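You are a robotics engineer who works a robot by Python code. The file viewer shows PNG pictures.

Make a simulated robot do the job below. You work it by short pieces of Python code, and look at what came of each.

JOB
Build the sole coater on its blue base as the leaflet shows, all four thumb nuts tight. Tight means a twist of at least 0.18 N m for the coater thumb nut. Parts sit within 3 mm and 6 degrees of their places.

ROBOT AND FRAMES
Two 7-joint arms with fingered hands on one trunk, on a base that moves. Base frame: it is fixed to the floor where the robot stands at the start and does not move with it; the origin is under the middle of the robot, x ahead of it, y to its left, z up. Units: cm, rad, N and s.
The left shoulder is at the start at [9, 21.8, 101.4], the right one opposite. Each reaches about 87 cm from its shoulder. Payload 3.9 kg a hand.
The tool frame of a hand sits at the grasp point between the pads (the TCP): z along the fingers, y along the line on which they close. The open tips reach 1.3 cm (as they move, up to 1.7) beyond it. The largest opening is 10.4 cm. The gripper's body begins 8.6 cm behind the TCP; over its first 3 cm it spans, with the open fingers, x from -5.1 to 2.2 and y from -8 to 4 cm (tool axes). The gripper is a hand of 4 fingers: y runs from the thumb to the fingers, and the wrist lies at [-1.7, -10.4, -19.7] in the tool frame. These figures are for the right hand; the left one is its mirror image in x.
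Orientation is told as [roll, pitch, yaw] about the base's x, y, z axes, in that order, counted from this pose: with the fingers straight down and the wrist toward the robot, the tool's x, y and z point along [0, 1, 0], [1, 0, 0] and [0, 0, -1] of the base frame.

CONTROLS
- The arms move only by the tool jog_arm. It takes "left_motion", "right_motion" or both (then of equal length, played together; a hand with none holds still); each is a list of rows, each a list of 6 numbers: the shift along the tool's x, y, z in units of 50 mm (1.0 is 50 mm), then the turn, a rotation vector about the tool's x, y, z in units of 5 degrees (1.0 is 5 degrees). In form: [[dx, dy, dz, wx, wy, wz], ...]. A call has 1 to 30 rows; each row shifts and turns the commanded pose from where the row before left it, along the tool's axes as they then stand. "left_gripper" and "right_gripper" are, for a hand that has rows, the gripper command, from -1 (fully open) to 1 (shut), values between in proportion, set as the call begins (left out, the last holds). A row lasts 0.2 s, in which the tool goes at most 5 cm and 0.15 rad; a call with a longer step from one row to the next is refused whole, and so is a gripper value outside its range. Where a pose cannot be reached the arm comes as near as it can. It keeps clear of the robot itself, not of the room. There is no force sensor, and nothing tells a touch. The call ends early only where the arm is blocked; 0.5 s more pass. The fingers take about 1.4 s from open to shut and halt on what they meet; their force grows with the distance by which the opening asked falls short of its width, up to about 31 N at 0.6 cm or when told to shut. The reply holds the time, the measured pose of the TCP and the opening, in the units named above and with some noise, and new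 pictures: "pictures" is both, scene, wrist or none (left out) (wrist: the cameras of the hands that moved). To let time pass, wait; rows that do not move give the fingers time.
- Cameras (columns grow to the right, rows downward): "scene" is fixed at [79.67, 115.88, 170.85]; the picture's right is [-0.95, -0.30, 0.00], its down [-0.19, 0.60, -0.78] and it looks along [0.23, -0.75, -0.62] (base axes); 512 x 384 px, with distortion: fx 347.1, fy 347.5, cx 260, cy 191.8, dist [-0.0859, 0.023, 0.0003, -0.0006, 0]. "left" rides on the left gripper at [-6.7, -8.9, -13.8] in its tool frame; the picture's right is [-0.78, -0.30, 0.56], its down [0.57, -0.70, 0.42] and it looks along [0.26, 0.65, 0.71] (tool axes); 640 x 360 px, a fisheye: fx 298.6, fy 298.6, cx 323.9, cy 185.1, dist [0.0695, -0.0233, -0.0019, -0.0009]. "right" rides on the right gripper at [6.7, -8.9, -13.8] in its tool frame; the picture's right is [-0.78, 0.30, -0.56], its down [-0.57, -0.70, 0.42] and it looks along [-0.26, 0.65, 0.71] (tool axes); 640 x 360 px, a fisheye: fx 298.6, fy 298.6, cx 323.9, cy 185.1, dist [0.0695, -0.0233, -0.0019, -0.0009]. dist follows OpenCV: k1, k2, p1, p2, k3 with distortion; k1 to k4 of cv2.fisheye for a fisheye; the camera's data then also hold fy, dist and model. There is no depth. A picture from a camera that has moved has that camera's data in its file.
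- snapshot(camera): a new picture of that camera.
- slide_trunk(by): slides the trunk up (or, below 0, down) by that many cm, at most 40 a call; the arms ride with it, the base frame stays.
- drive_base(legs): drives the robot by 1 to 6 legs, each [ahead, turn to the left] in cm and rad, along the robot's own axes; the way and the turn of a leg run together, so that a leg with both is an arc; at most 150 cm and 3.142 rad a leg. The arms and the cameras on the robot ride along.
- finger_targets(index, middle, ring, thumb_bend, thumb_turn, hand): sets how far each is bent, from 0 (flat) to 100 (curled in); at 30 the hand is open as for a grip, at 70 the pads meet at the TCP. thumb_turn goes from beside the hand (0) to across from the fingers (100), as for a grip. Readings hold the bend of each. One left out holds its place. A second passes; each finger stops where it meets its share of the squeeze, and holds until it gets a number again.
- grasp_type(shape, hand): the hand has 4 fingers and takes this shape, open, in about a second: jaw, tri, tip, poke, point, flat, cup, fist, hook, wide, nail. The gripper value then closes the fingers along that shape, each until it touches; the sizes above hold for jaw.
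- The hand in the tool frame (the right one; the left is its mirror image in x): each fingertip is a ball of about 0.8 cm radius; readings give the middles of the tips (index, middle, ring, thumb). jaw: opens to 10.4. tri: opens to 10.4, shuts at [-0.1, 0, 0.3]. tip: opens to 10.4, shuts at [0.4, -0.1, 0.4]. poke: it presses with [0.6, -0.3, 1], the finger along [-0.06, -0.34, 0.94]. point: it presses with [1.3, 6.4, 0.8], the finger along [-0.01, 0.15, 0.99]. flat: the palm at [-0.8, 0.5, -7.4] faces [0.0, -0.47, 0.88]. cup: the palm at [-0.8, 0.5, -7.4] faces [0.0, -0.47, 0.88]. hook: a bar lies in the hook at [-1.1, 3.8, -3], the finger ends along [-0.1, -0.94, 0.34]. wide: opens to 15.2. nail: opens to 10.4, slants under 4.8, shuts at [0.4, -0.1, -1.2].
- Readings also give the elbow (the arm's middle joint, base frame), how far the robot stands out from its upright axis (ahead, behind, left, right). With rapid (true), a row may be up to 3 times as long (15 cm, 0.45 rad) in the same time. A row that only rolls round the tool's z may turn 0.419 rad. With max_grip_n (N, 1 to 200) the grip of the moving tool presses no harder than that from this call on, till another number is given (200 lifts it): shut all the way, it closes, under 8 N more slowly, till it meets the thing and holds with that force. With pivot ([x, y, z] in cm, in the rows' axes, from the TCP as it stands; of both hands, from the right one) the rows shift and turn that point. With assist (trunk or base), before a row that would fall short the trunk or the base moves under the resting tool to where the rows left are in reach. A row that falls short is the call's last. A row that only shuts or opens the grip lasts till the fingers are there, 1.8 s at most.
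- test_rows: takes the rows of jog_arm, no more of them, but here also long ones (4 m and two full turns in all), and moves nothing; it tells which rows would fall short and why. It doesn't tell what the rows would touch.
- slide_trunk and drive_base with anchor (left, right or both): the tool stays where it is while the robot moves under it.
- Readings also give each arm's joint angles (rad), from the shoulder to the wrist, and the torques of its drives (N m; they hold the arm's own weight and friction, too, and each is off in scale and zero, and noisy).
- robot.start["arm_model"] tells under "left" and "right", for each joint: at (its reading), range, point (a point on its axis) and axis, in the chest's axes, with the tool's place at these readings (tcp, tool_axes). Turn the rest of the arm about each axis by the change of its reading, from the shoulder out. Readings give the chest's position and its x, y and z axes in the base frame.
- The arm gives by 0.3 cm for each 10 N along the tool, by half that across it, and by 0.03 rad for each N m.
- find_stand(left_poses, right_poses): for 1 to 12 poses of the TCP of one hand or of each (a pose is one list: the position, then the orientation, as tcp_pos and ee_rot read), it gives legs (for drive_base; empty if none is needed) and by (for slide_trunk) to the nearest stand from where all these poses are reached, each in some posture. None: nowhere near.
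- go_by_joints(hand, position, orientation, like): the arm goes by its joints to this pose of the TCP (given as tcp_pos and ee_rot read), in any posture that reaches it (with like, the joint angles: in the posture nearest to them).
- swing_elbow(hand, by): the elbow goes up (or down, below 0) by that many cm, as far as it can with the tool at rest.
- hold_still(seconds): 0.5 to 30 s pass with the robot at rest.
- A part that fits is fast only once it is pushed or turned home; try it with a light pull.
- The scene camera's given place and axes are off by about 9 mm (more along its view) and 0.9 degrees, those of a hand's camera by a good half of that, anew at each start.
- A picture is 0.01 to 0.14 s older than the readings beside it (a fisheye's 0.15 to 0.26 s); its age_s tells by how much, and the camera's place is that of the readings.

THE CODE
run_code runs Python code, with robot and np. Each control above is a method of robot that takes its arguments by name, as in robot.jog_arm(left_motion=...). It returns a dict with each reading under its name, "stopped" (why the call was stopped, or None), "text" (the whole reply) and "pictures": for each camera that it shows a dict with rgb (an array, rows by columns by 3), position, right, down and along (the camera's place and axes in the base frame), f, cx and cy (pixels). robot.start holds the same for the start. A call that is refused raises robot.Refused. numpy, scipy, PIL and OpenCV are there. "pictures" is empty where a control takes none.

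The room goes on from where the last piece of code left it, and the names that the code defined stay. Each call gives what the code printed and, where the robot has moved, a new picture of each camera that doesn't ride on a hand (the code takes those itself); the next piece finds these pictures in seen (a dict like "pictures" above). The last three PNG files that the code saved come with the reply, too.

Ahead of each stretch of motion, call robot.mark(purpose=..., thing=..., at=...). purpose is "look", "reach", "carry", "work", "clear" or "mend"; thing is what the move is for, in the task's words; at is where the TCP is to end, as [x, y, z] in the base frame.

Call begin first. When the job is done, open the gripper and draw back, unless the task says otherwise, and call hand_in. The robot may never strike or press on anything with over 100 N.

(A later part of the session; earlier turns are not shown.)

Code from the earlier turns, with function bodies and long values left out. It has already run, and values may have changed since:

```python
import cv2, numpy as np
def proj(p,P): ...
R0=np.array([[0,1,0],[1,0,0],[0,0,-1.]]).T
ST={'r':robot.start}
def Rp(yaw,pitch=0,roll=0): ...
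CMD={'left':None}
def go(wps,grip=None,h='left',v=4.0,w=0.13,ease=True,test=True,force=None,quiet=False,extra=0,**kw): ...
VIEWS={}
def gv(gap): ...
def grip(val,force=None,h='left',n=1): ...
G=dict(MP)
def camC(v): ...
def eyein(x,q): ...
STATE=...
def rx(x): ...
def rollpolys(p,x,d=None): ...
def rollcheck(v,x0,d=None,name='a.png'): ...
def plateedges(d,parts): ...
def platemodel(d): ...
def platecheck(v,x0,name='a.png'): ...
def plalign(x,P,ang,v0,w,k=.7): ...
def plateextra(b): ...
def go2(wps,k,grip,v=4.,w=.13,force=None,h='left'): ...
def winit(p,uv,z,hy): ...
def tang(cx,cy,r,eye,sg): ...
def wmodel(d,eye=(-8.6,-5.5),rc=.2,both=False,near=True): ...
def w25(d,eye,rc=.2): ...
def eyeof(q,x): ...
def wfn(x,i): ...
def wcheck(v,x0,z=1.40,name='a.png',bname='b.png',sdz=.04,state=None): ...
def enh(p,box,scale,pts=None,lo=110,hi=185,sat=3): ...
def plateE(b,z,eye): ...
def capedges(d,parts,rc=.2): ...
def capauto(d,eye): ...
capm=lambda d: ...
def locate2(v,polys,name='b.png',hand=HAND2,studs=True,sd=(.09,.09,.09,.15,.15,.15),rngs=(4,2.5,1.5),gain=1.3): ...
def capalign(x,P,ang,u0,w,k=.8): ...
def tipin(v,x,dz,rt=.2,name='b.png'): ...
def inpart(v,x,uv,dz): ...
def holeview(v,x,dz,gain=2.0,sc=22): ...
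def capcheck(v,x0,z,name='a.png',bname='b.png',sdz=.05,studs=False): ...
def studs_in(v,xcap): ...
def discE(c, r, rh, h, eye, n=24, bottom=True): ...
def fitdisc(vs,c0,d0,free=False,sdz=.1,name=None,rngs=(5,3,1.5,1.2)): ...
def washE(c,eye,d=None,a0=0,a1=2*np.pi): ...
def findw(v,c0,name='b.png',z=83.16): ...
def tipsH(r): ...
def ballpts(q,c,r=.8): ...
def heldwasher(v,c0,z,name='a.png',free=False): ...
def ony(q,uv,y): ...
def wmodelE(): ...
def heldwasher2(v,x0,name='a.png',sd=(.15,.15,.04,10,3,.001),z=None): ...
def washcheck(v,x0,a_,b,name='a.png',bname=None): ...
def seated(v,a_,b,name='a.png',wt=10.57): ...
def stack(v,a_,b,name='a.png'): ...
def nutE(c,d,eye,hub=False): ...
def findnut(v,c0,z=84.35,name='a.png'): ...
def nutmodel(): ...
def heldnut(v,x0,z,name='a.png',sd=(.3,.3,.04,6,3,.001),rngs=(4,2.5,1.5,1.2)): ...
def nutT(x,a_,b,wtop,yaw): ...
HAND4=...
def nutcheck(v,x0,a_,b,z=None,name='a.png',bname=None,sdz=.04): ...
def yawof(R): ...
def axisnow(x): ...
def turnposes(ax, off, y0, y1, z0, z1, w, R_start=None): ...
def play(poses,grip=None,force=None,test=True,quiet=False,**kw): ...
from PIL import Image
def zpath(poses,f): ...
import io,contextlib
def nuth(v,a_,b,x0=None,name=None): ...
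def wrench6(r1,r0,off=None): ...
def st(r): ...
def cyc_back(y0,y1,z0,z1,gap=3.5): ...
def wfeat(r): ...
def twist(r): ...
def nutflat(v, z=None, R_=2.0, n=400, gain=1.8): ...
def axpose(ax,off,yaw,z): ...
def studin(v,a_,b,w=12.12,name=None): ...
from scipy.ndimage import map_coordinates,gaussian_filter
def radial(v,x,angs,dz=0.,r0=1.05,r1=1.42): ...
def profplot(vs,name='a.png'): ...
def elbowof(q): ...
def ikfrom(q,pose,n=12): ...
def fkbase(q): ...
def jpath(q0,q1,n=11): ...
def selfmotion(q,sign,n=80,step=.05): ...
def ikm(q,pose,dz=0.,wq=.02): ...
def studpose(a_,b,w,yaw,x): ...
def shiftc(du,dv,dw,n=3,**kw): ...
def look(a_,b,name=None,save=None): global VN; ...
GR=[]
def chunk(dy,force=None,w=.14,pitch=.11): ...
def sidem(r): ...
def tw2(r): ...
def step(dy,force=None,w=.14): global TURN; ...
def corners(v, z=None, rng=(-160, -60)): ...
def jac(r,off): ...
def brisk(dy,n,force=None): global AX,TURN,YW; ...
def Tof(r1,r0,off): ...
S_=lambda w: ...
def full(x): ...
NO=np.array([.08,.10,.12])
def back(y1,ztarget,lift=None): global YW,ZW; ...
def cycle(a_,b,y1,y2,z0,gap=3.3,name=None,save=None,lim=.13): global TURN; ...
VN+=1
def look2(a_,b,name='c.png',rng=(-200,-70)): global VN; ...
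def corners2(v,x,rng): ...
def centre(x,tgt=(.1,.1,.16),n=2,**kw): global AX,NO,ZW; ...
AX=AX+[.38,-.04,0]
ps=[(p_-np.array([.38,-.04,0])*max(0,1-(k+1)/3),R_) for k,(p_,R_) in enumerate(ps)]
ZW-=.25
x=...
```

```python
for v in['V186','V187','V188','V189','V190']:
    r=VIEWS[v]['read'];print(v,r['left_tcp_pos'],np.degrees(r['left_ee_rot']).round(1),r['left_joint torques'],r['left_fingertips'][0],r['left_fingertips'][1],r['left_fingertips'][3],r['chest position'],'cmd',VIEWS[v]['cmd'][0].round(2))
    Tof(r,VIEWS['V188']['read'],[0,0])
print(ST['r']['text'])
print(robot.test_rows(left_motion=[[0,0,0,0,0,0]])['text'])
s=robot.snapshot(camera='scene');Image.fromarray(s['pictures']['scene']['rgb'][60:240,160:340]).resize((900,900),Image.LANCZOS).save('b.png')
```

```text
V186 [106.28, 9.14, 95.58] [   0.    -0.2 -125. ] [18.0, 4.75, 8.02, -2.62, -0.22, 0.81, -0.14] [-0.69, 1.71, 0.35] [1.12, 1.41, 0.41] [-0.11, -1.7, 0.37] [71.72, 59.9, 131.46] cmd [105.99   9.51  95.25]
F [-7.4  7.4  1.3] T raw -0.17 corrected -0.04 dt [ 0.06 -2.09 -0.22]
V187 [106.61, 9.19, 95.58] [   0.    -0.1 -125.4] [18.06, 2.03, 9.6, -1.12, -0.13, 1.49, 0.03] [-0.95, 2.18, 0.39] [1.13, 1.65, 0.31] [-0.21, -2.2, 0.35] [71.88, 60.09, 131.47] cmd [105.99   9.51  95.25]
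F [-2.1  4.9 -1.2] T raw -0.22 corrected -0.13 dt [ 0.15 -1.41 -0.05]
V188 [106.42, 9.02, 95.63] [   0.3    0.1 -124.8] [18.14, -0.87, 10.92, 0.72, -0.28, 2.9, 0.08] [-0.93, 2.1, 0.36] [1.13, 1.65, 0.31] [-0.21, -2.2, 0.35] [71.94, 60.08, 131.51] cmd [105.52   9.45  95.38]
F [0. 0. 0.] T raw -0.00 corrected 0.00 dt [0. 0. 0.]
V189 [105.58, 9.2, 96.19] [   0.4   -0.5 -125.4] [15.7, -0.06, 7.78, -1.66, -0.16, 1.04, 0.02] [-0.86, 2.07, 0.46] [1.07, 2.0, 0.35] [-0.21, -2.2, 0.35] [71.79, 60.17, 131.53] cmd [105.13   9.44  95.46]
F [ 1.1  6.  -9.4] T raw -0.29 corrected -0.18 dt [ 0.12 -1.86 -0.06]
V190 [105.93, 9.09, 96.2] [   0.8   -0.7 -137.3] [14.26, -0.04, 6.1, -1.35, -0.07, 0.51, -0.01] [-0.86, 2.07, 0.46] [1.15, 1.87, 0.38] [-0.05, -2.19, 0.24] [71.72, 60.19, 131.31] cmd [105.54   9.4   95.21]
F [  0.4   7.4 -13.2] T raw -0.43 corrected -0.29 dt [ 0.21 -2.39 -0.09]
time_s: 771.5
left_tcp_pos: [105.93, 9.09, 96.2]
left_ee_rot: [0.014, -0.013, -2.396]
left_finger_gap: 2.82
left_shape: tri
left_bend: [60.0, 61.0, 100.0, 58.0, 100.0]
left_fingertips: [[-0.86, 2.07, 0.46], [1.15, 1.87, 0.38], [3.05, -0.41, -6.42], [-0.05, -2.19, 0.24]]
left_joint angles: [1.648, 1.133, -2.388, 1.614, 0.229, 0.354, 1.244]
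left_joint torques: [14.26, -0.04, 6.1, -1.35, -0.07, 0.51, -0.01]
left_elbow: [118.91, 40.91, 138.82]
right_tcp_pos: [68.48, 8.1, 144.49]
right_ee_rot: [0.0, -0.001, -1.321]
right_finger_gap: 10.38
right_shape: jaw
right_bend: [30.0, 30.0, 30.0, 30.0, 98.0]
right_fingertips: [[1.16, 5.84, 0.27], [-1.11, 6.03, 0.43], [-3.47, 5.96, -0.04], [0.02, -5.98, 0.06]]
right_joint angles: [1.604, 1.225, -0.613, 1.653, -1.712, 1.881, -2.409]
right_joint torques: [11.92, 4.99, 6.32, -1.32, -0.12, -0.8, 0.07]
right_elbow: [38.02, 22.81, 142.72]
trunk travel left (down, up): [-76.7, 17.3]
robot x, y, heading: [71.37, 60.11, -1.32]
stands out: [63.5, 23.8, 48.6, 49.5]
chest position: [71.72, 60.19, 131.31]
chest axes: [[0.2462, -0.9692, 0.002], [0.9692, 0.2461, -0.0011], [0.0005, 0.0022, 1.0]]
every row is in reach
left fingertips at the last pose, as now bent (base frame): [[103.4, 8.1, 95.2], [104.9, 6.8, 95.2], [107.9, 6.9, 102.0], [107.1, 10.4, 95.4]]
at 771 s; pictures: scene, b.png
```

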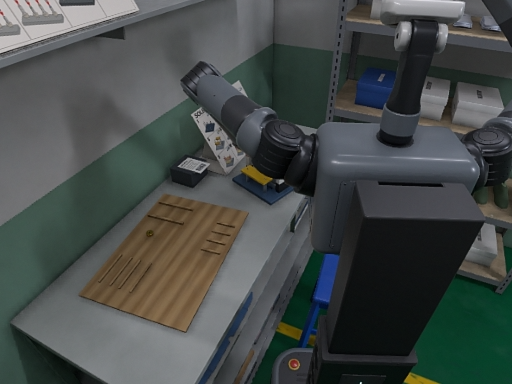

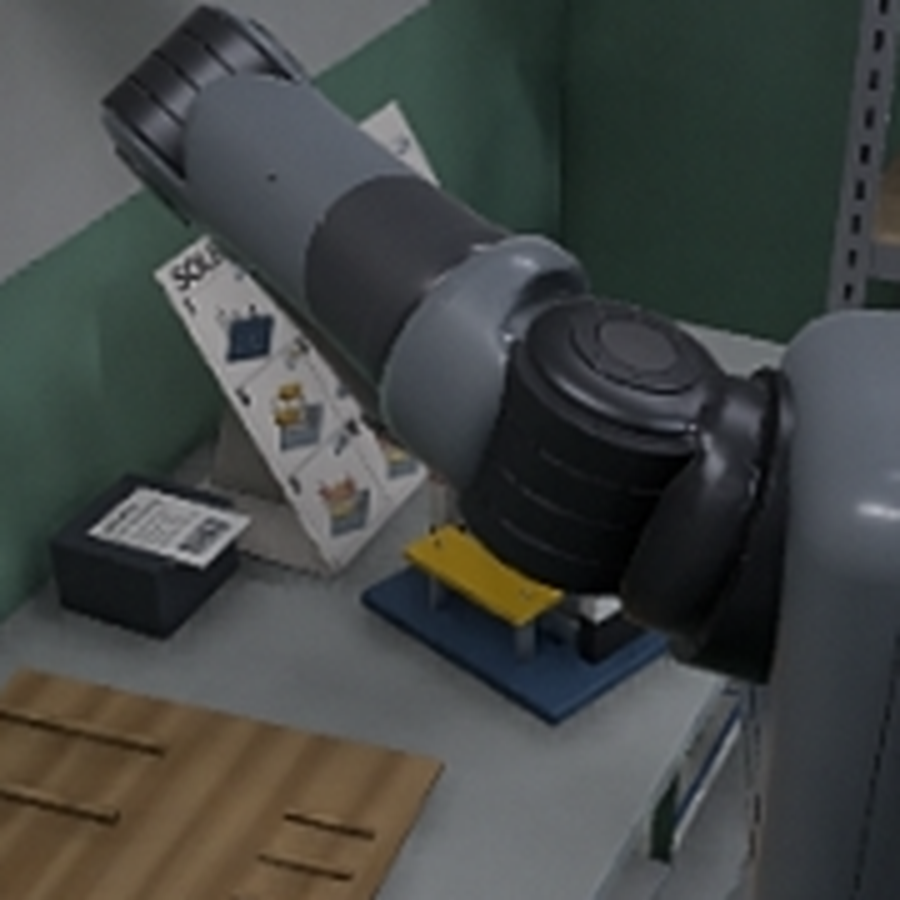

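```python
import re,json
def aim():
    t_=robot.test_rows(left_motion=[[0,0,0,0,0,0]])['text'];P=np.array(json.loads(t_[t_.index('[['):t_.index(']]')+2]));F=np.array(ST['r']['left_fingertips']);R=CMD['left'][1]
    return (P-F@R.T).mean(0)
def sync():
    p=aim();print('aim',p.round(2),'was',CMD['left'][0].round(2),'reading',ST['r']['left_tcp_pos']);CMD['left']=(p,CMD['left'][1])
sync();p0,Rr=CMD['left']
NO=np.array([.1,.1,.14]);AX=np.array([106.07,9.0,0]);ZW=95.72
robot.mark(purpose='mend',thing='third thumb nut',at=[106.0,8.9,95.7])
ps=[(np.r_[(p0[:2]+axpose(AX,NO,-137,0)[0][:2])/2,96.5],Rr),axpose(AX,NO,-137,97.1)]
ps+=zpath(turnposes(AX,NO,-137,20,0,0,.147),lambda y:np.interp(y,[-137,-130,-60,10],[97.2,97.4,97.4,ZW]))
r=play(ps,grip=gv(3.3));YW=20
x=look2(-1,1,'b.png');print(aim().round(2),CMD['left'][0].round(2))
```

```text
aim [105.51   8.88  95.62] was [105.54   9.4   95.21] reading [105.93, 9.09, 96.2]
t 776.4 rows 22 tcp [106.15, 8.75, 95.63] [ 0.1  0.2 19.5] err [ 0.14 -0.12 -0.09] gap 3.38 tips [-0.94, 2.35, 0.39] [-0.03, -2.52, 0.35] elbow [112.12, 32.88, 132.64]
V191 stud in hand [0.09 0.18 0.18] nut fit [0.14 0.16 0.18] tcp [106.14, 8.72, 95.67] q [1.443, 0.756, -1.812, 1.587, 1.363, -1.613, 2.826]
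  corners amp 0.048 in room 17.4 n 7
[106.16   8.84  95.72] [106.01   8.87  95.72]
at 777 s; pictures: scene, a.png, b.png
```

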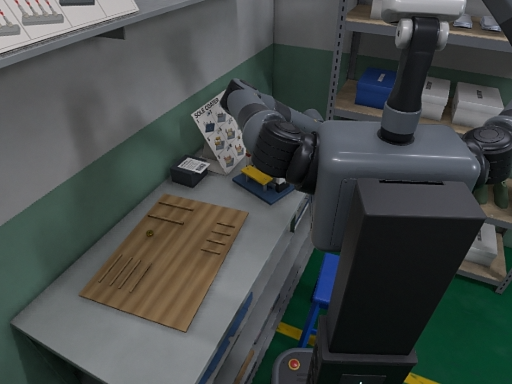

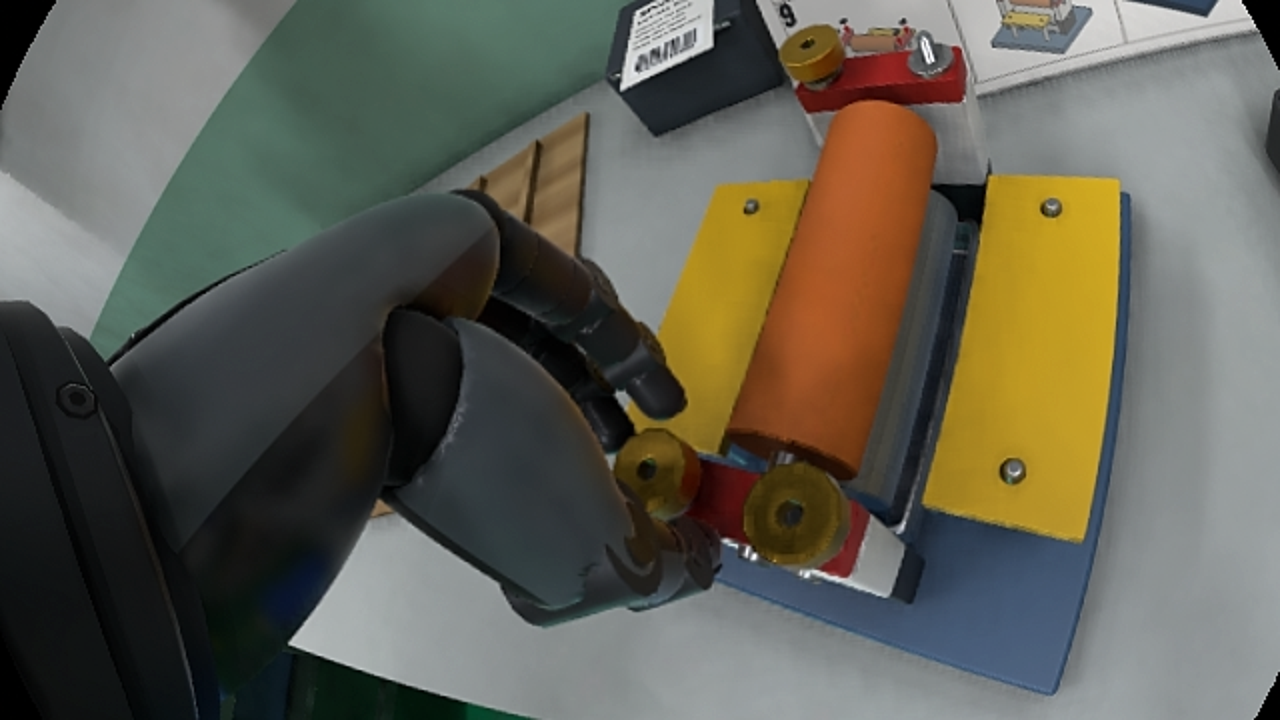

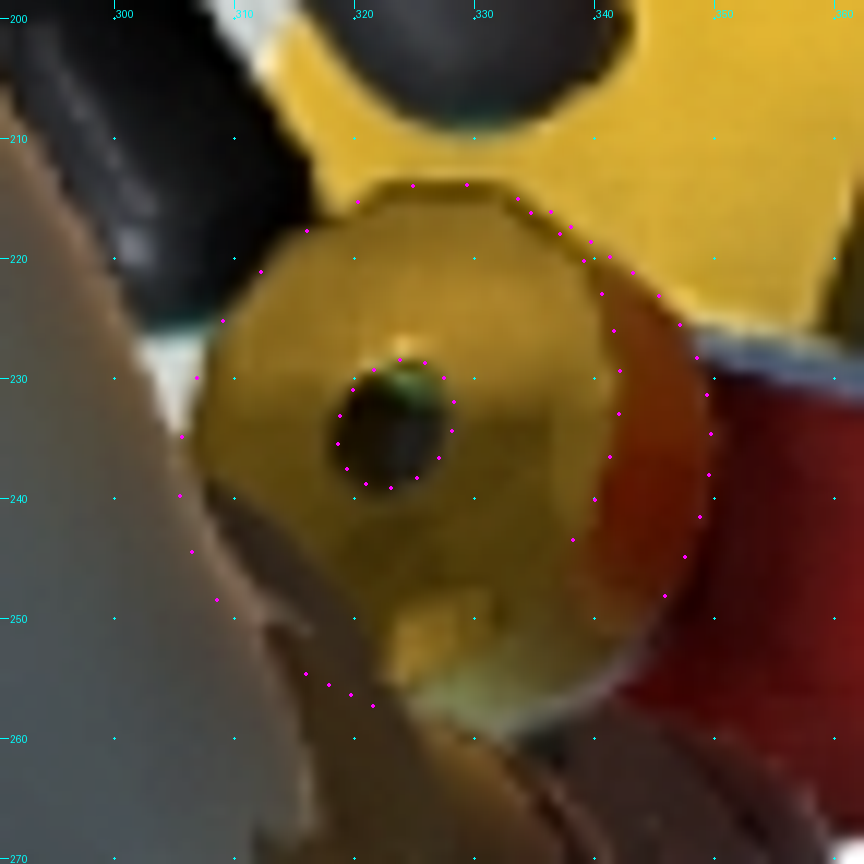

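```python
def phase(v,a_,b,wtop=12.1,rng=(0,360),dbg=False):
    # corner phase (deg mod 30, coater axes) from the nut's outline
    with contextlib.redirect_stdout(io.StringIO()): locate2(v,[],name=None,hand=HAND4,studs=False)
    q=camC(v);im=np.float32(VIEWS[v]['rgb']);rr=np.linspace(1.08,1.42,35);an=np.arange(rng[0],rng[1],2.);c0=np.array([a_*G['sa'],b*G['sb']]);e=q['position'];R_=[];Wg=[];K=[]
    for th in np.radians(an):
        n=np.array([np.cos(th),np.sin(th)]);near=n@(e[:2]-c0)>1.25;z=wtop-.8 if near else wtop-.05
        uv=proj(q,np.c_[c0[0]+rr*n[0],c0[1]+rr*n[1],np.full(len(rr),z)])
        pr=np.stack([map_coordinates(im[...,c],[uv[:,1],uv[:,0]],order=3) for c in range(3)],1);g=np.linalg.norm(np.gradient(pr,axis=0),axis=1)
        k=np.argmax(g);w=np.clip(g-.6*g[k],0,None);R_.append(w@rr/w.sum());Wg.append(min(g[k],5.) if 2<k<32 else 0);K.append(near)
    R_=np.array(R_);Wg=np.array(Wg);K=np.array(K,float);th=np.radians(an)
    A=np.c_[K,1-K,np.cos(th),np.sin(th),K*np.cos(th),K*np.sin(th),np.cos(2*th),np.sin(2*th),np.cos(12*th),np.sin(12*th)];w=Wg.copy()
    for it in range(8):
        c=np.linalg.lstsq(A*w[:,None],R_*w,rcond=1e-4)[0];w=Wg/np.sqrt(1+((R_-A@c)/.02)**2)
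    ph=np.degrees(np.arctan2(c[-1],c[-2]))/12%30;print(v,(a_,b),'amp %.3f phase %.1f'%(np.hypot(c[-2],c[-1]),ph),'mad %.3f'%np.median(abs(R_-A@c)[Wg>1]));return ph
for v in['V176','V177','V179','V185','V191']: phase(v,-1,-1)
phase('V191',-1,1,rng=(-20,150));phase('V185',-1,1,12.14,rng=(-20,150))
robot.mark(purpose='work',thing='third thumb nut',at=[106.1,8.8,95.7])
r=grip(1,200)
rg=brisk(72,6)
with contextlib.redirect_stdout(io.StringIO()): r=grip(gv(3.0))
x=look2(-1,1);Tof(rg,ST['r'],[.05,.1]);phase('V%d'%(VN-1),-1,1);phase('V%d'%(VN-1),-1,-1)
```

```text
V176 (-1, -1) amp 0.018 phase 14.0 mad 0.018
V177 (-1, -1) amp 0.019 phase 16.7 mad 0.018
V179 (-1, -1) amp 0.008 phase 18.9 mad 0.021
V185 (-1, -1) amp 0.007 phase 24.1 mad 0.019
V191 (-1, -1) amp 0.014 phase 4.5 mad 0.016
V191 (-1, 1) amp 0.013 phase 27.0 mad 0.010
V185 (-1, 1) amp 0.018 phase 5.1 mad 0.010
t 778.4 gap 1.65 tips [[-0.83, 1.53, 0.42], [1.11, 1.68, 0.35], [2.94, -0.68, -5.81], [0.03, -1.68, 0.22]] bend [65.0, 64.0, 98.0, 63.0, 100.0] tcp [106.15, 8.73, 95.64] None
t 780.1 yaw [ -0.1   0.2 -52.6] tcp [106.17, 8.97, 95.61] tips [-0.83, 1.53, 0.42] [1.08, 1.36, 0.31] [-0.36, -1.59, 0.17] side [-0.44 -0.57] twist 0.088
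V192 stud in hand [0.03 0.14 0.08] nut fit [0.04 0.11 0.09] tcp [106.21, 8.93, 95.8] q [1.525, 1.108, -2.1, 1.988, 0.611, -0.983, 2.114]
  corners amp 0.018 in room 25.5 n 62
F [ 0.9 -1.9  2.2] T raw 0.15 corrected 0.11 dt [-0.58  0.27 -0.02]
V192 (-1, 1) amp 0.004 phase 17.0 mad 0.027
V192 (-1, -1) amp 0.015 phase 5.3 mad 0.010
at 782 s; pictures: scene, a.png, c.png
```

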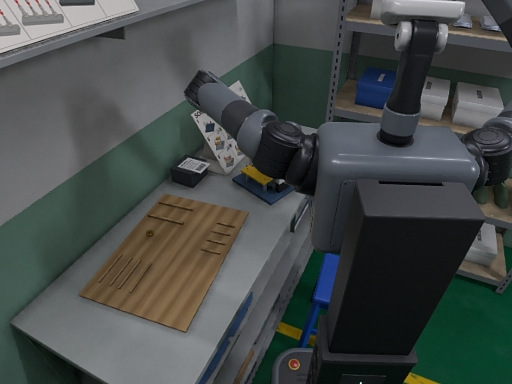

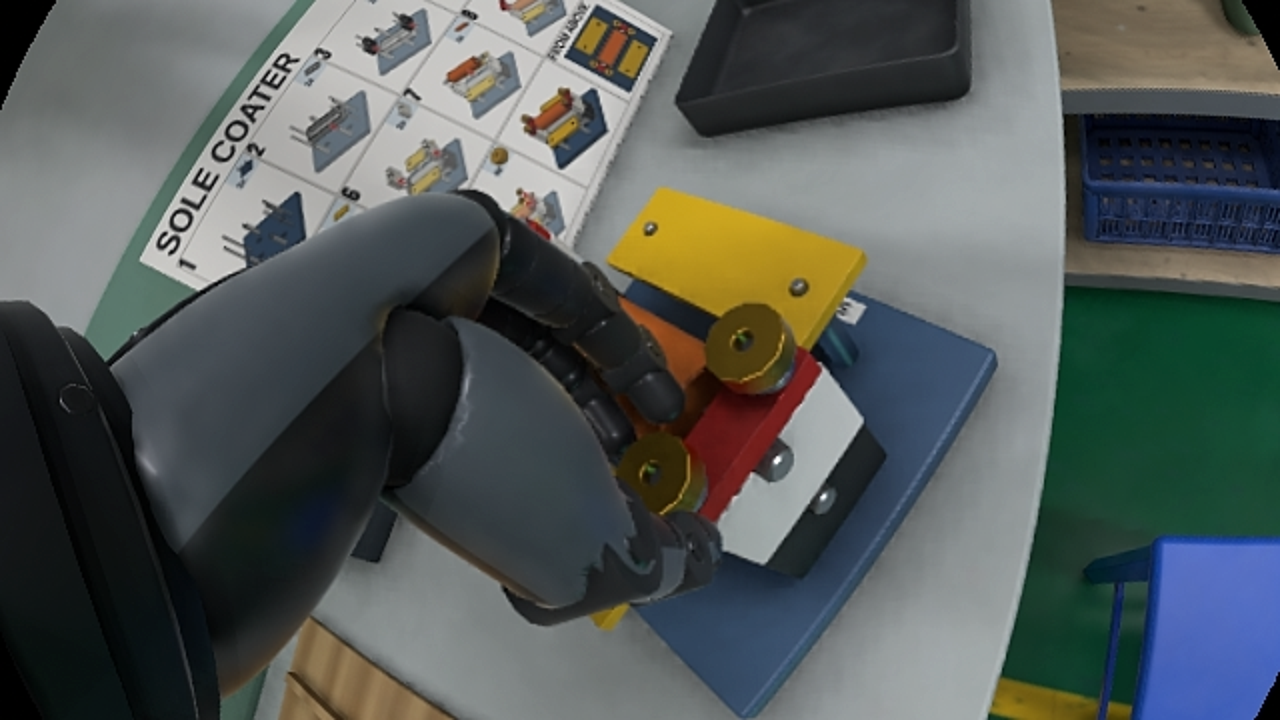

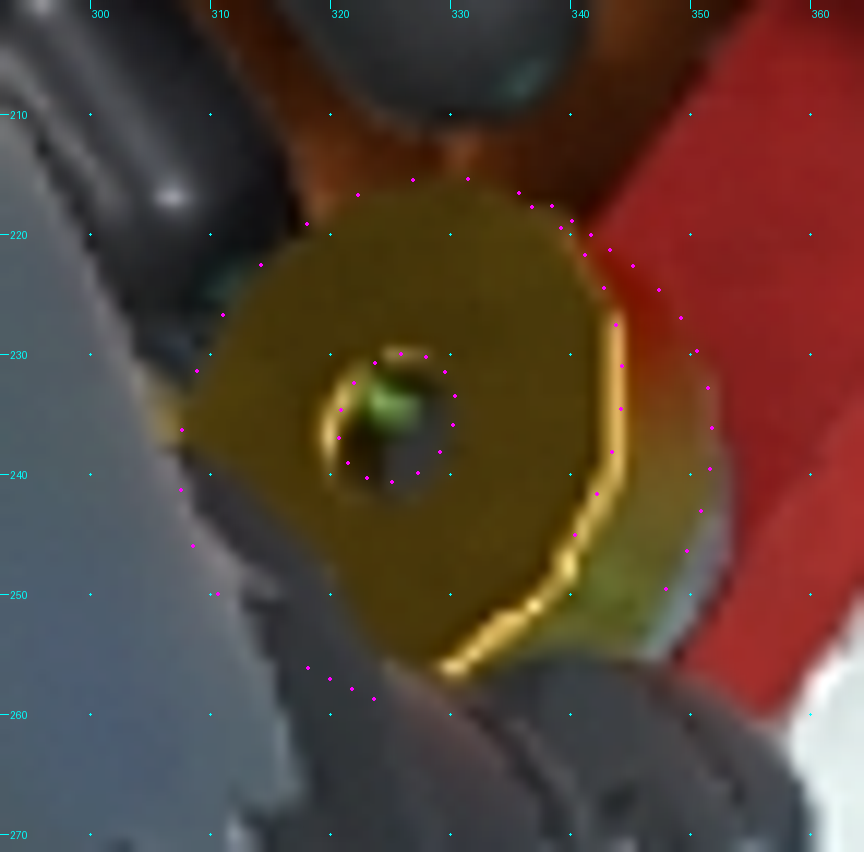

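```python
LIFT=None
def again(a_,b,y1,dy,n,x,gap=3.0,tgt=(.1,.1,.16),force=200):
    global AX,NO,ZW,YW
    AX=axisnow([x[0],x[1],0]);NO=np.array(tgt);z1=CMD['left'][0][2]+x[2]-tgt[2]
    r=play(turnposes(AX,NO,YW,y1,CMD['left'][0][2],z1,.147),quiet=True);YW=y1;ZW=z1
    with contextlib.redirect_stdout(io.StringIO()): r=grip(1,force)
    print('grip',r['left_tcp_pos'],r['left_fingertips'][0],r['left_fingertips'][1],r['left_fingertips'][3])
    rg=brisk(dy,n)
    with contextlib.redirect_stdout(io.StringIO()): r=grip(gv(gap))
    x=look2(a_,b);Tof(rg,ST['r'],[.05,.1]);return x
x=again(-1,1,20,72,4,x);phase('V%d'%(VN-1),-1,-1)
```

```text
grip [106.08, 8.82, 95.59] [-0.75, 1.57, 0.43] [1.15, 1.6, 0.39] [0.07, -1.69, 0.23]
t 787.1 yaw [ -0.1   0.1 -52. ] tcp [106.25, 9.15, 95.43] tips [-0.75, 1.57, 0.43] [1.13, 1.03, 0.16] [-0.75, -1.61, 0.2] side [-0.33 -0.86] twist 0.270
V193 stud in hand [-0.11  0.15  0.28] nut fit [-0.1   0.17  0.28] tcp [106.15, 8.69, 95.53] q [1.51, 1.103, -2.091, 1.976, 0.606, -0.983, 2.115]
  corners amp 0.016 in room 25.1 n 63
F [ 2.5 -3.4  0.3] T raw 0.37 corrected 0.30 dt [-0.76  0.59 -0.15]
V193 (-1, -1) amp 0.017 phase 6.1 mad 0.011
at 789 s; pictures: scene, a.png, c.png
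```

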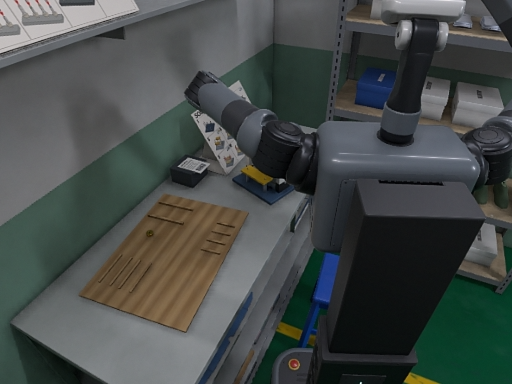

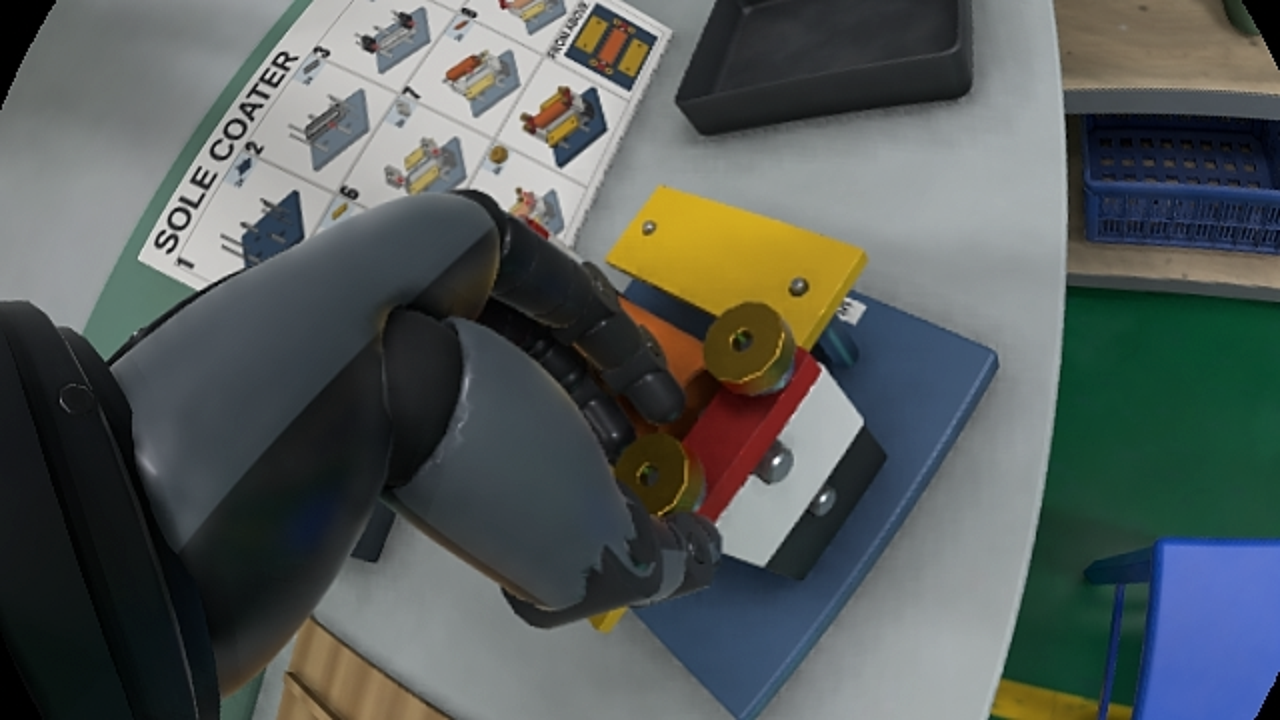

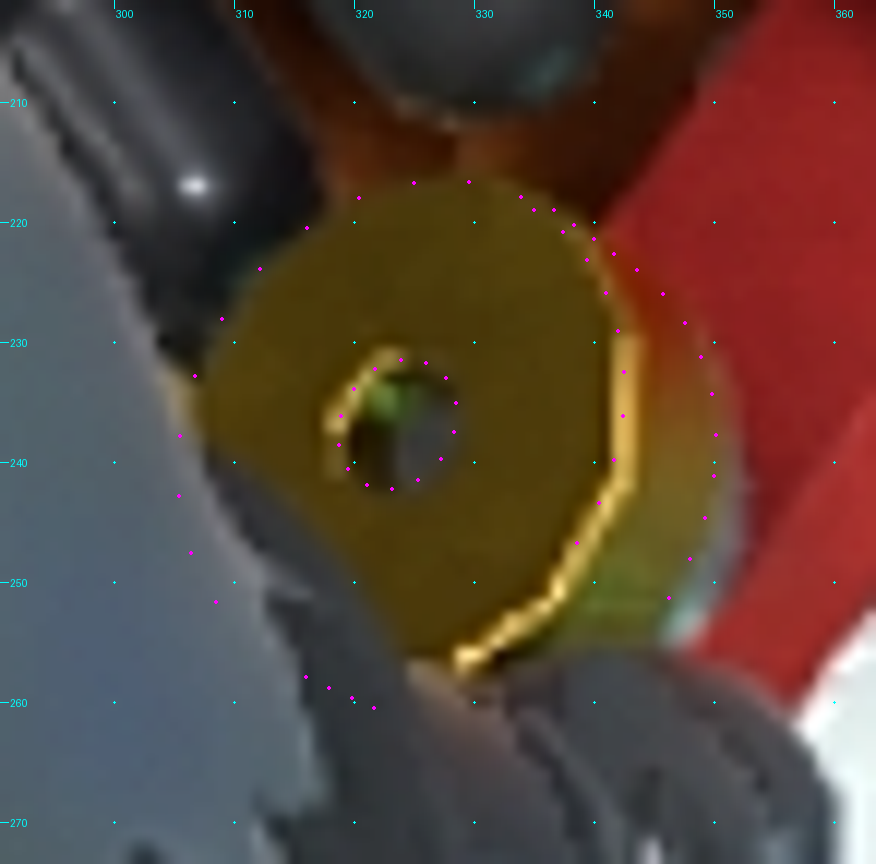

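```python
STATE[('nut',-1,1)]=True
sync();p0,Rr=CMD['left']
NO=np.array([.1,.1,.22]);AX=np.array([104.05,4.9,0]);ZW=95.62;YW=-2
tg=axpose(AX,NO,YW,ZW)
robot.mark(purpose='mend',thing='first thumb nut',at=[104.0,4.8,95.6])
r=go([(p0+[0,0,1.7],Rp(-48)),(tg[0]+[0,0,1.8],Rp(-8)),tg],v=1.6,grip=gv(3.3))
x=look2(-1,-1);phase('V%d'%(VN-1),-1,-1)
```

```text
aim [106.19   8.78  95.6 ] was [106.06   8.78  95.65] reading [106.15, 8.69, 95.53]
t 791.2 rows 9 tcp [103.92, 4.84, 95.55] [ 0.   0.2 -2.6] err [-0.03  0.04 -0.07] gap 3.46 q [1.494, 0.707, -1.885, 1.58, 1.211, -1.47, 2.564] elbow [111.04, 32.07, 132.96]
V194 stud in hand [0.17 0.12 0.25] nut fit [0.27 0.11 0.24] tcp [103.92, 4.85, 95.56] q [1.494, 0.709, -1.885, 1.581, 1.21, -1.47, 2.564]
  corners amp 0.021 in room 14.9 n 20
V194 (-1, -1) amp 0.014 phase 0.1 mad 0.017
at 792 s; pictures: scene, a.png, c.png
```

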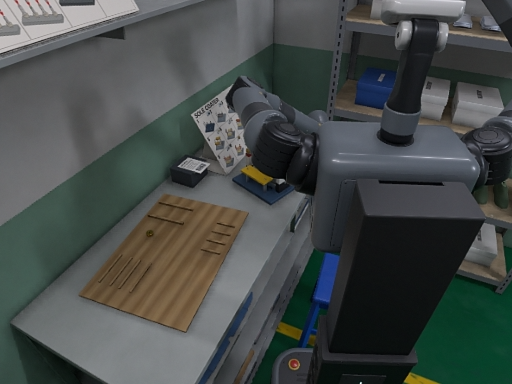

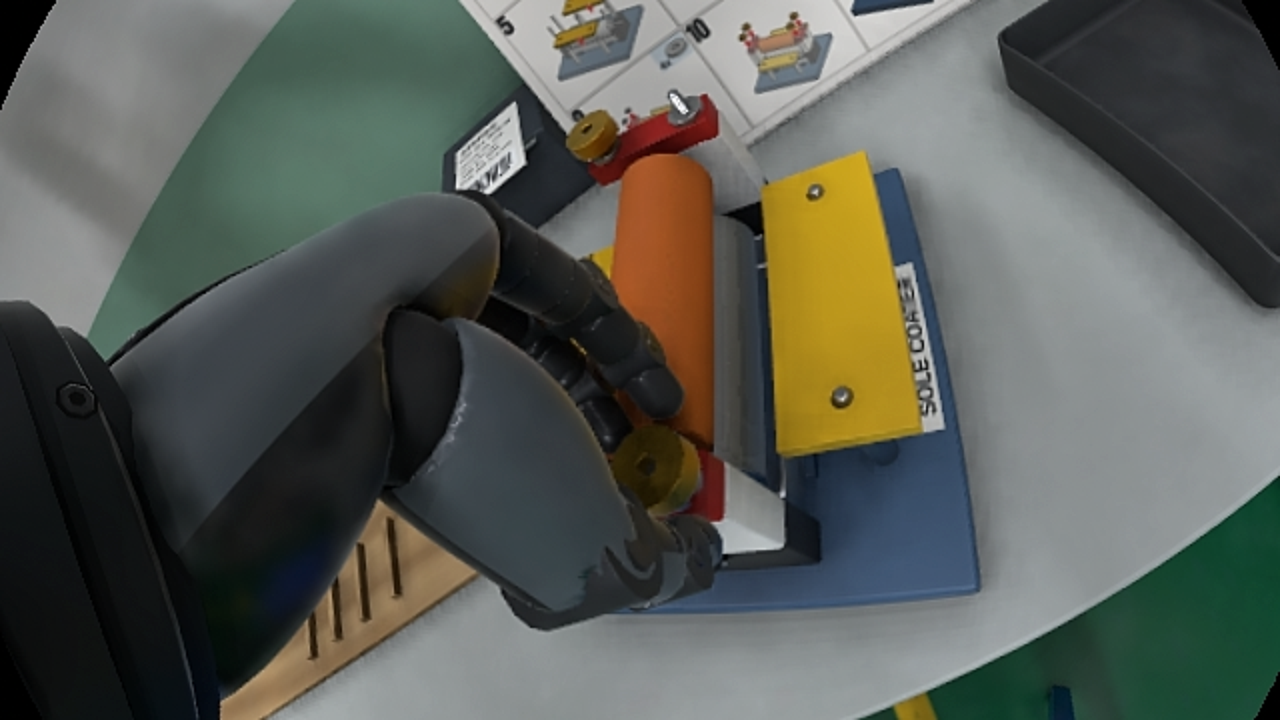

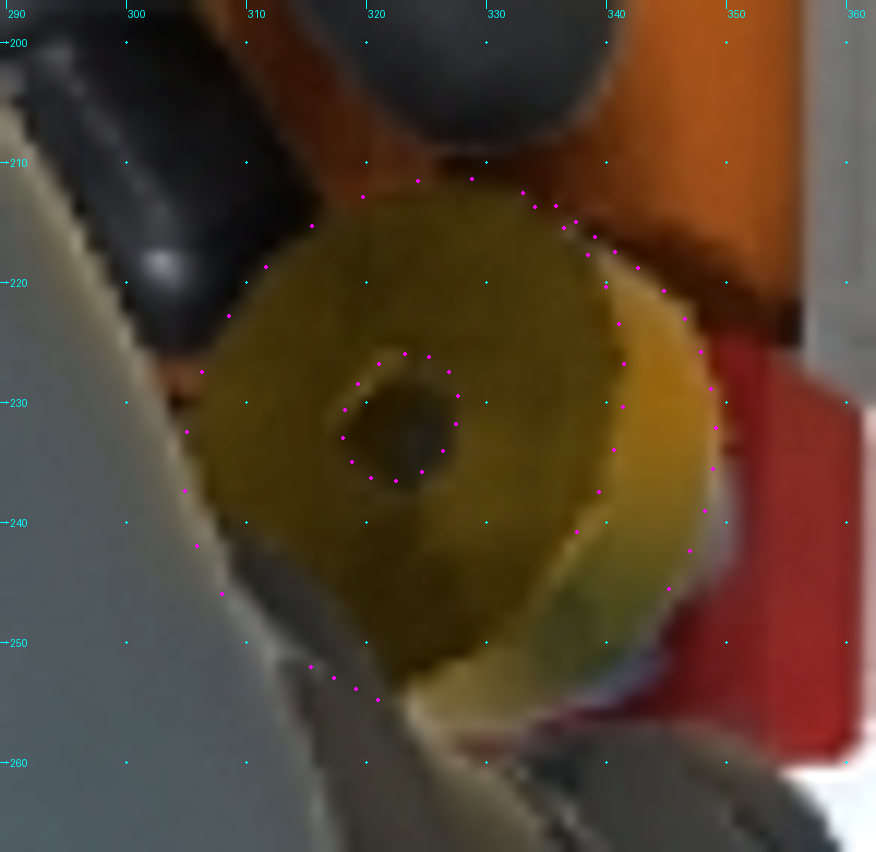

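```python
nuth('V194',-1,-1,[.2,.1,.25,3.5,-1.5,0])
r=grip(1,200)
rg=brisk(72,4)
with contextlib.redirect_stdout(io.StringIO()): r=grip(gv(3.0))
x=look2(-1,-1);Tof(rg,ST['r'],[.05,.1]);nuth('V%d'%(VN-1),-1,-1,[*x[:3],3.5,-1.5,0]);phase('V%d'%(VN-1),-1,1)
```

```text
V194 top w 12.187 miss [ 0.059 -0.036] free fit [-8.558 -2.227 12.037] in hand [0.21 0.06 0.33] hand [-8.79 -2.48 11.85]
t 793.0 gap 1.96 tips [[-0.75, 1.47, 0.35], [1.12, 1.63, 0.46], [3.02, -0.67, -5.69], [-0.13, -1.71, 0.27]] bend [65.0, 64.0, 97.0, 62.0, 100.0] tcp [104.02, 4.71, 95.53] None
t 794.4 yaw [  0.2   0.1 -74.7] tcp [103.77, 4.91, 95.5] tips [-0.82, 1.43, 0.24] [1.08, 1.56, 0.32] [0.04, -1.61, 0.24] side [-0.37  0.3 ] twist -0.005
V195 stud in hand [0.04 0.15 0.19] nut fit [0.06 0.14 0.18] tcp [103.94, 4.79, 95.61] q [1.524, 1.059, -2.103, 1.852, 0.548, -0.689, 1.831]
  corners amp 0.013 in room 23.8 n 51
F [1.7 1.1 1.2] T raw 0.01 corrected 0.03 dt [-0.2  -0.35 -0.01]
V195 top w 12.110 miss [-0.004 -0.017] free fit [-8.587 -2.332 11.986] in hand [0.05 0.13 0.2 ] hand [-8.81 -2.37 11.91]
V195 (-1, 1) amp 0.013 phase 23.7 mad 0.017
at 796 s; pictures: scene, a.png, c.png
```

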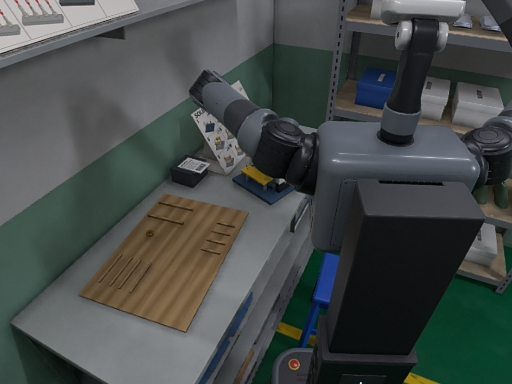

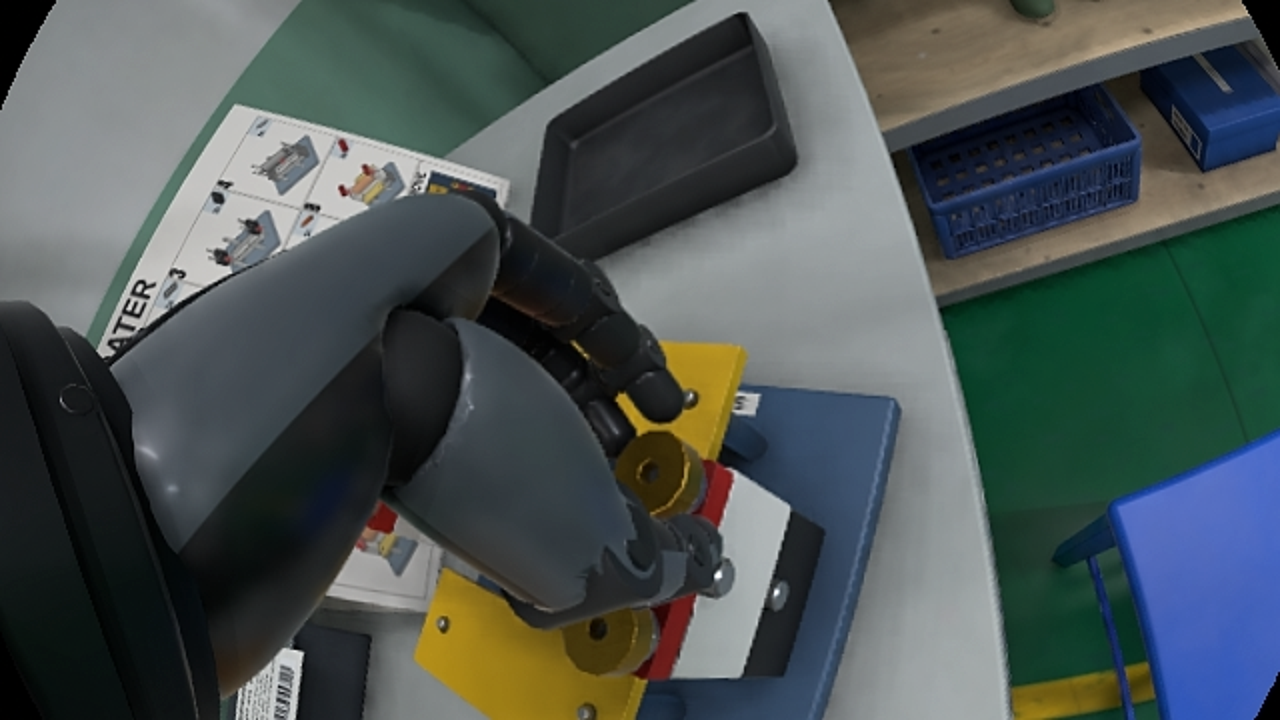

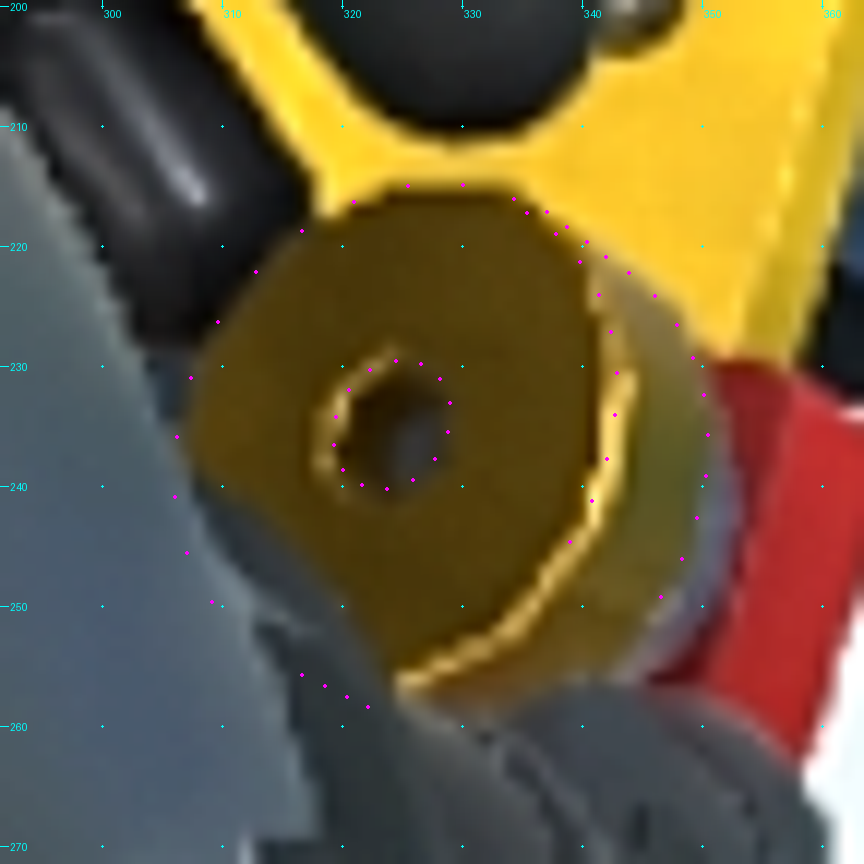

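```python
for k in range(3):
    x=again(-1,-1,-2,72,4,x,tgt=(.1,.1,.22))
    phase('V%d'%(VN-1),-1,1)
    if GR[-1][1]['left_fingertips'][3][0]<-.22: break
```

```text
grip [103.89, 4.83, 95.63] [-0.81, 1.64, 0.43] [1.07, 1.52, 0.37] [0.0, -1.72, 0.23]
t 801.8 yaw [  0.1   0.1 -74.9] tcp [103.9, 5.01, 95.47] tips [-0.87, 1.51, 0.47] [1.09, 1.39, 0.42] [-0.07, -1.57, 0.25] side [-0.49 -0.45] twist -0.012
V196 stud in hand [-0.01  0.17  0.27] nut fit [-0.    0.14  0.27] tcp [103.95, 4.77, 95.53] q [1.534, 1.058, -2.119, 1.847, 0.545, -0.675, 1.843]
  corners amp 0.012 in room 16.9 n 54
F [ 3.7 -2.2 -0.4] T raw 0.06 corrected 0.02 dt [-0.35  0.33  0.07]
V196 (-1, 1) amp 0.015 phase 25.6 mad 0.012
grip [103.91, 4.75, 95.73] [-0.79, 1.48, 0.32] [1.06, 1.58, 0.39] [-0.03, -1.7, 0.25]
t 809.5 yaw [  0.1   0.1 -74.8] tcp [103.8, 4.87, 95.64] tips [-0.81, 1.49, 0.31] [1.1, 1.53, 0.26] [-0.17, -1.71, 0.17] side [-0.13  0.04] twist 0.026
V197 stud in hand [-0.02  0.14  0.16] nut fit [-0.05  0.07  0.16] tcp [104.02, 4.86, 95.68] q [1.525, 1.058, -2.11, 1.845, 0.546, -0.677, 1.834]
  corners amp 0.017 in room 9.0 n 52
F [ 2.3 -0.1 -1.1] T raw 0.05 corrected 0.05 dt [-0.13 -0.06 -0.02]
V197 (-1, 1) amp 0.011 phase 25.0 mad 0.016
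grip [103.88, 4.78, 95.62] [-0.71, 1.64, 0.42] [1.1, 1.54, 0.41] [0.12, -1.59, 0.31]
t 816.9 yaw [ -0.2   0.3 -73.7] tcp [104.15, 5.02, 95.51] tips [-0.8, 1.65, 0.43] [1.07, 1.16, 0.21] [-0.61, -1.62, 0.24] side [-0.95 -0.91] twist 0.162
V198 stud in hand [-0.11  0.2   0.24] nut fit [-0.12  0.2   0.25] tcp [103.98, 4.73, 95.57] q [1.524, 1.054, -2.108, 1.843, 0.543, -0.679, 1.843]
  corners amp 0.013 in room 29.6 n 50
F [ 7.2 -4.2 -0.9] T raw 0.25 corrected 0.17 dt [-0.78  0.63  0.02]
V198 (-1, 1) amp 0.013 phase 23.4 mad 0.016
at 820 s; pictures: scene, a.png, c.png
```

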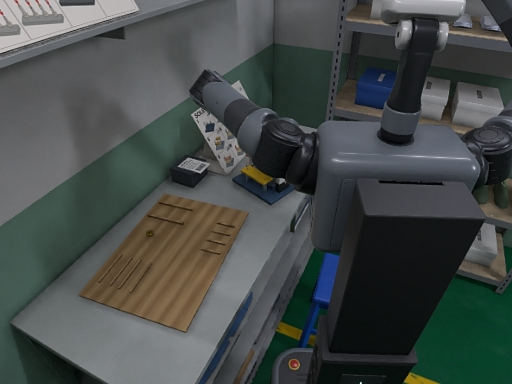

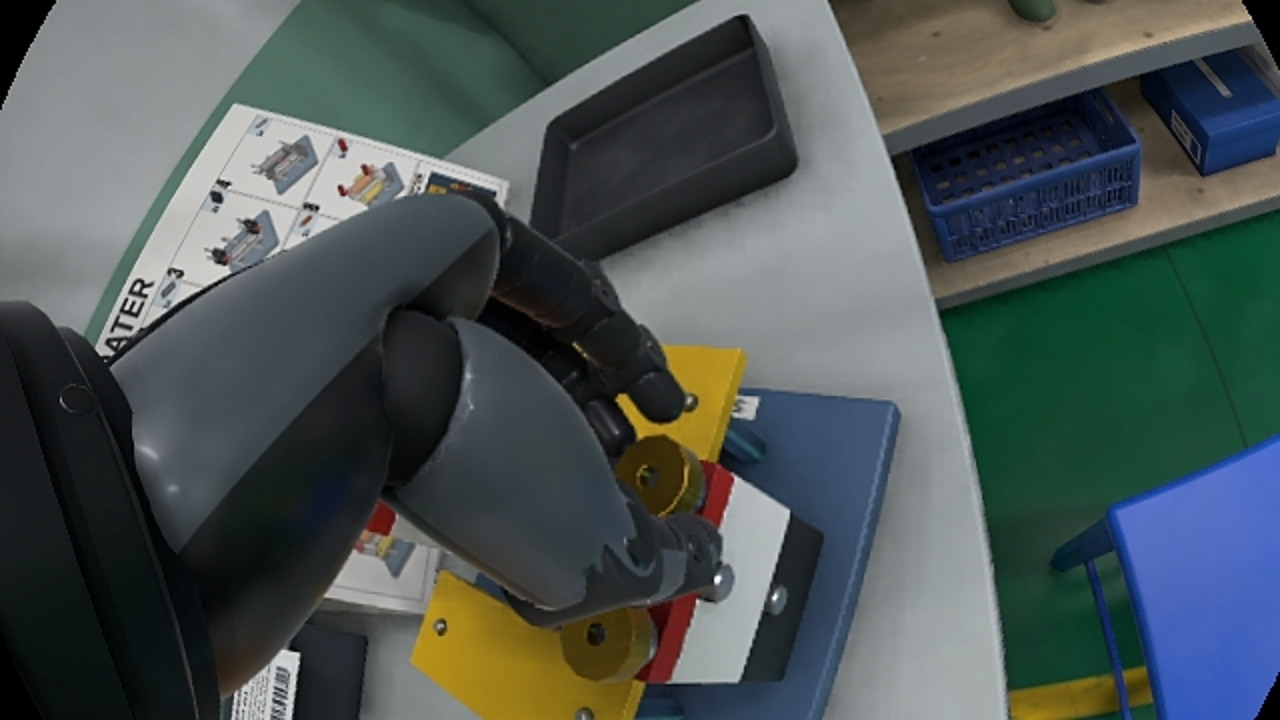

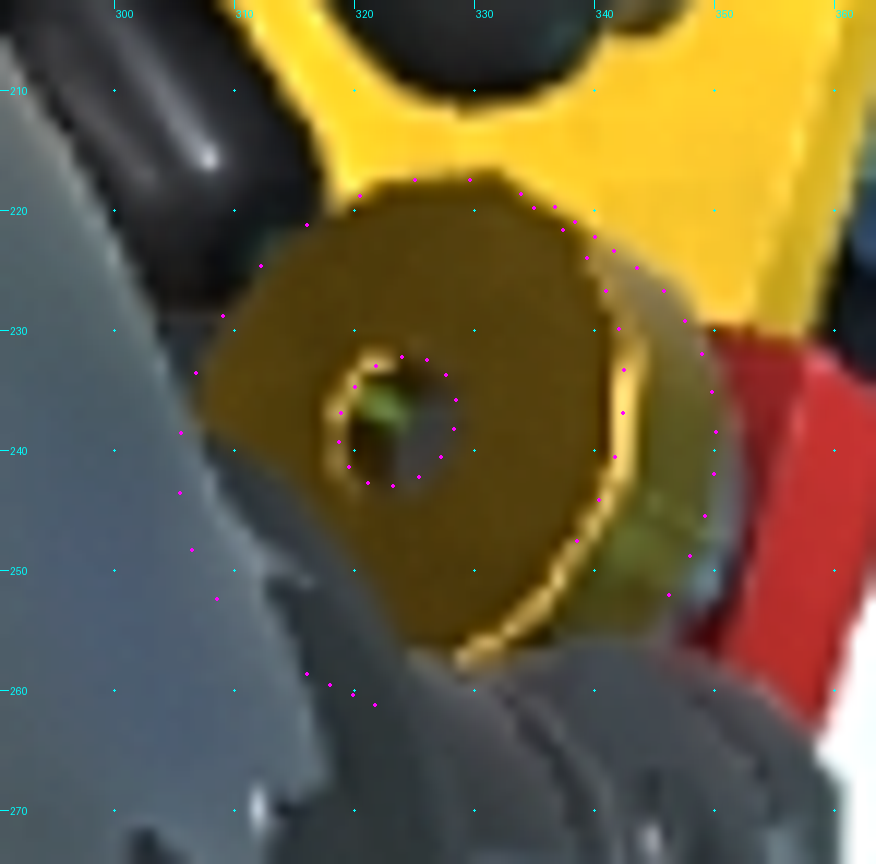

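```python
x=again(-1,-1,-2,72,4,x,tgt=(.1,.1,.24));phase('V%d'%(VN-1),-1,1)
```

```text
grip [103.85, 4.79, 95.64] [-0.76, 1.61, 0.44] [1.14, 1.57, 0.32] [0.08, -1.58, 0.23]
t 825.1 yaw [ -0.3   0.  -75.6] tcp [103.06, 4.65, 95.64] tips [-0.69, 0.53, -0.01] [1.07, 1.53, 0.39] [-0.58, -0.77, 0.05] side [0.06 4.02] twist 0.004
V199 stud in hand [-0.   -0.01  0.22] nut fit [-0.01 -0.02  0.22] tcp [104.01, 4.86, 95.54] q [1.536, 1.065, -2.114, 1.854, 0.55, -0.679, 1.831]
  corners amp 0.012 in room 15.5 n 55
F [-5.4 17.5 11.1] T raw -0.30 corrected 0.02 dt [ 0.37 -3.95 -0.34]
V199 (-1, 1) amp 0.019 phase 24.9 mad 0.013
at 828 s; pictures: scene, a.png, c.png
```

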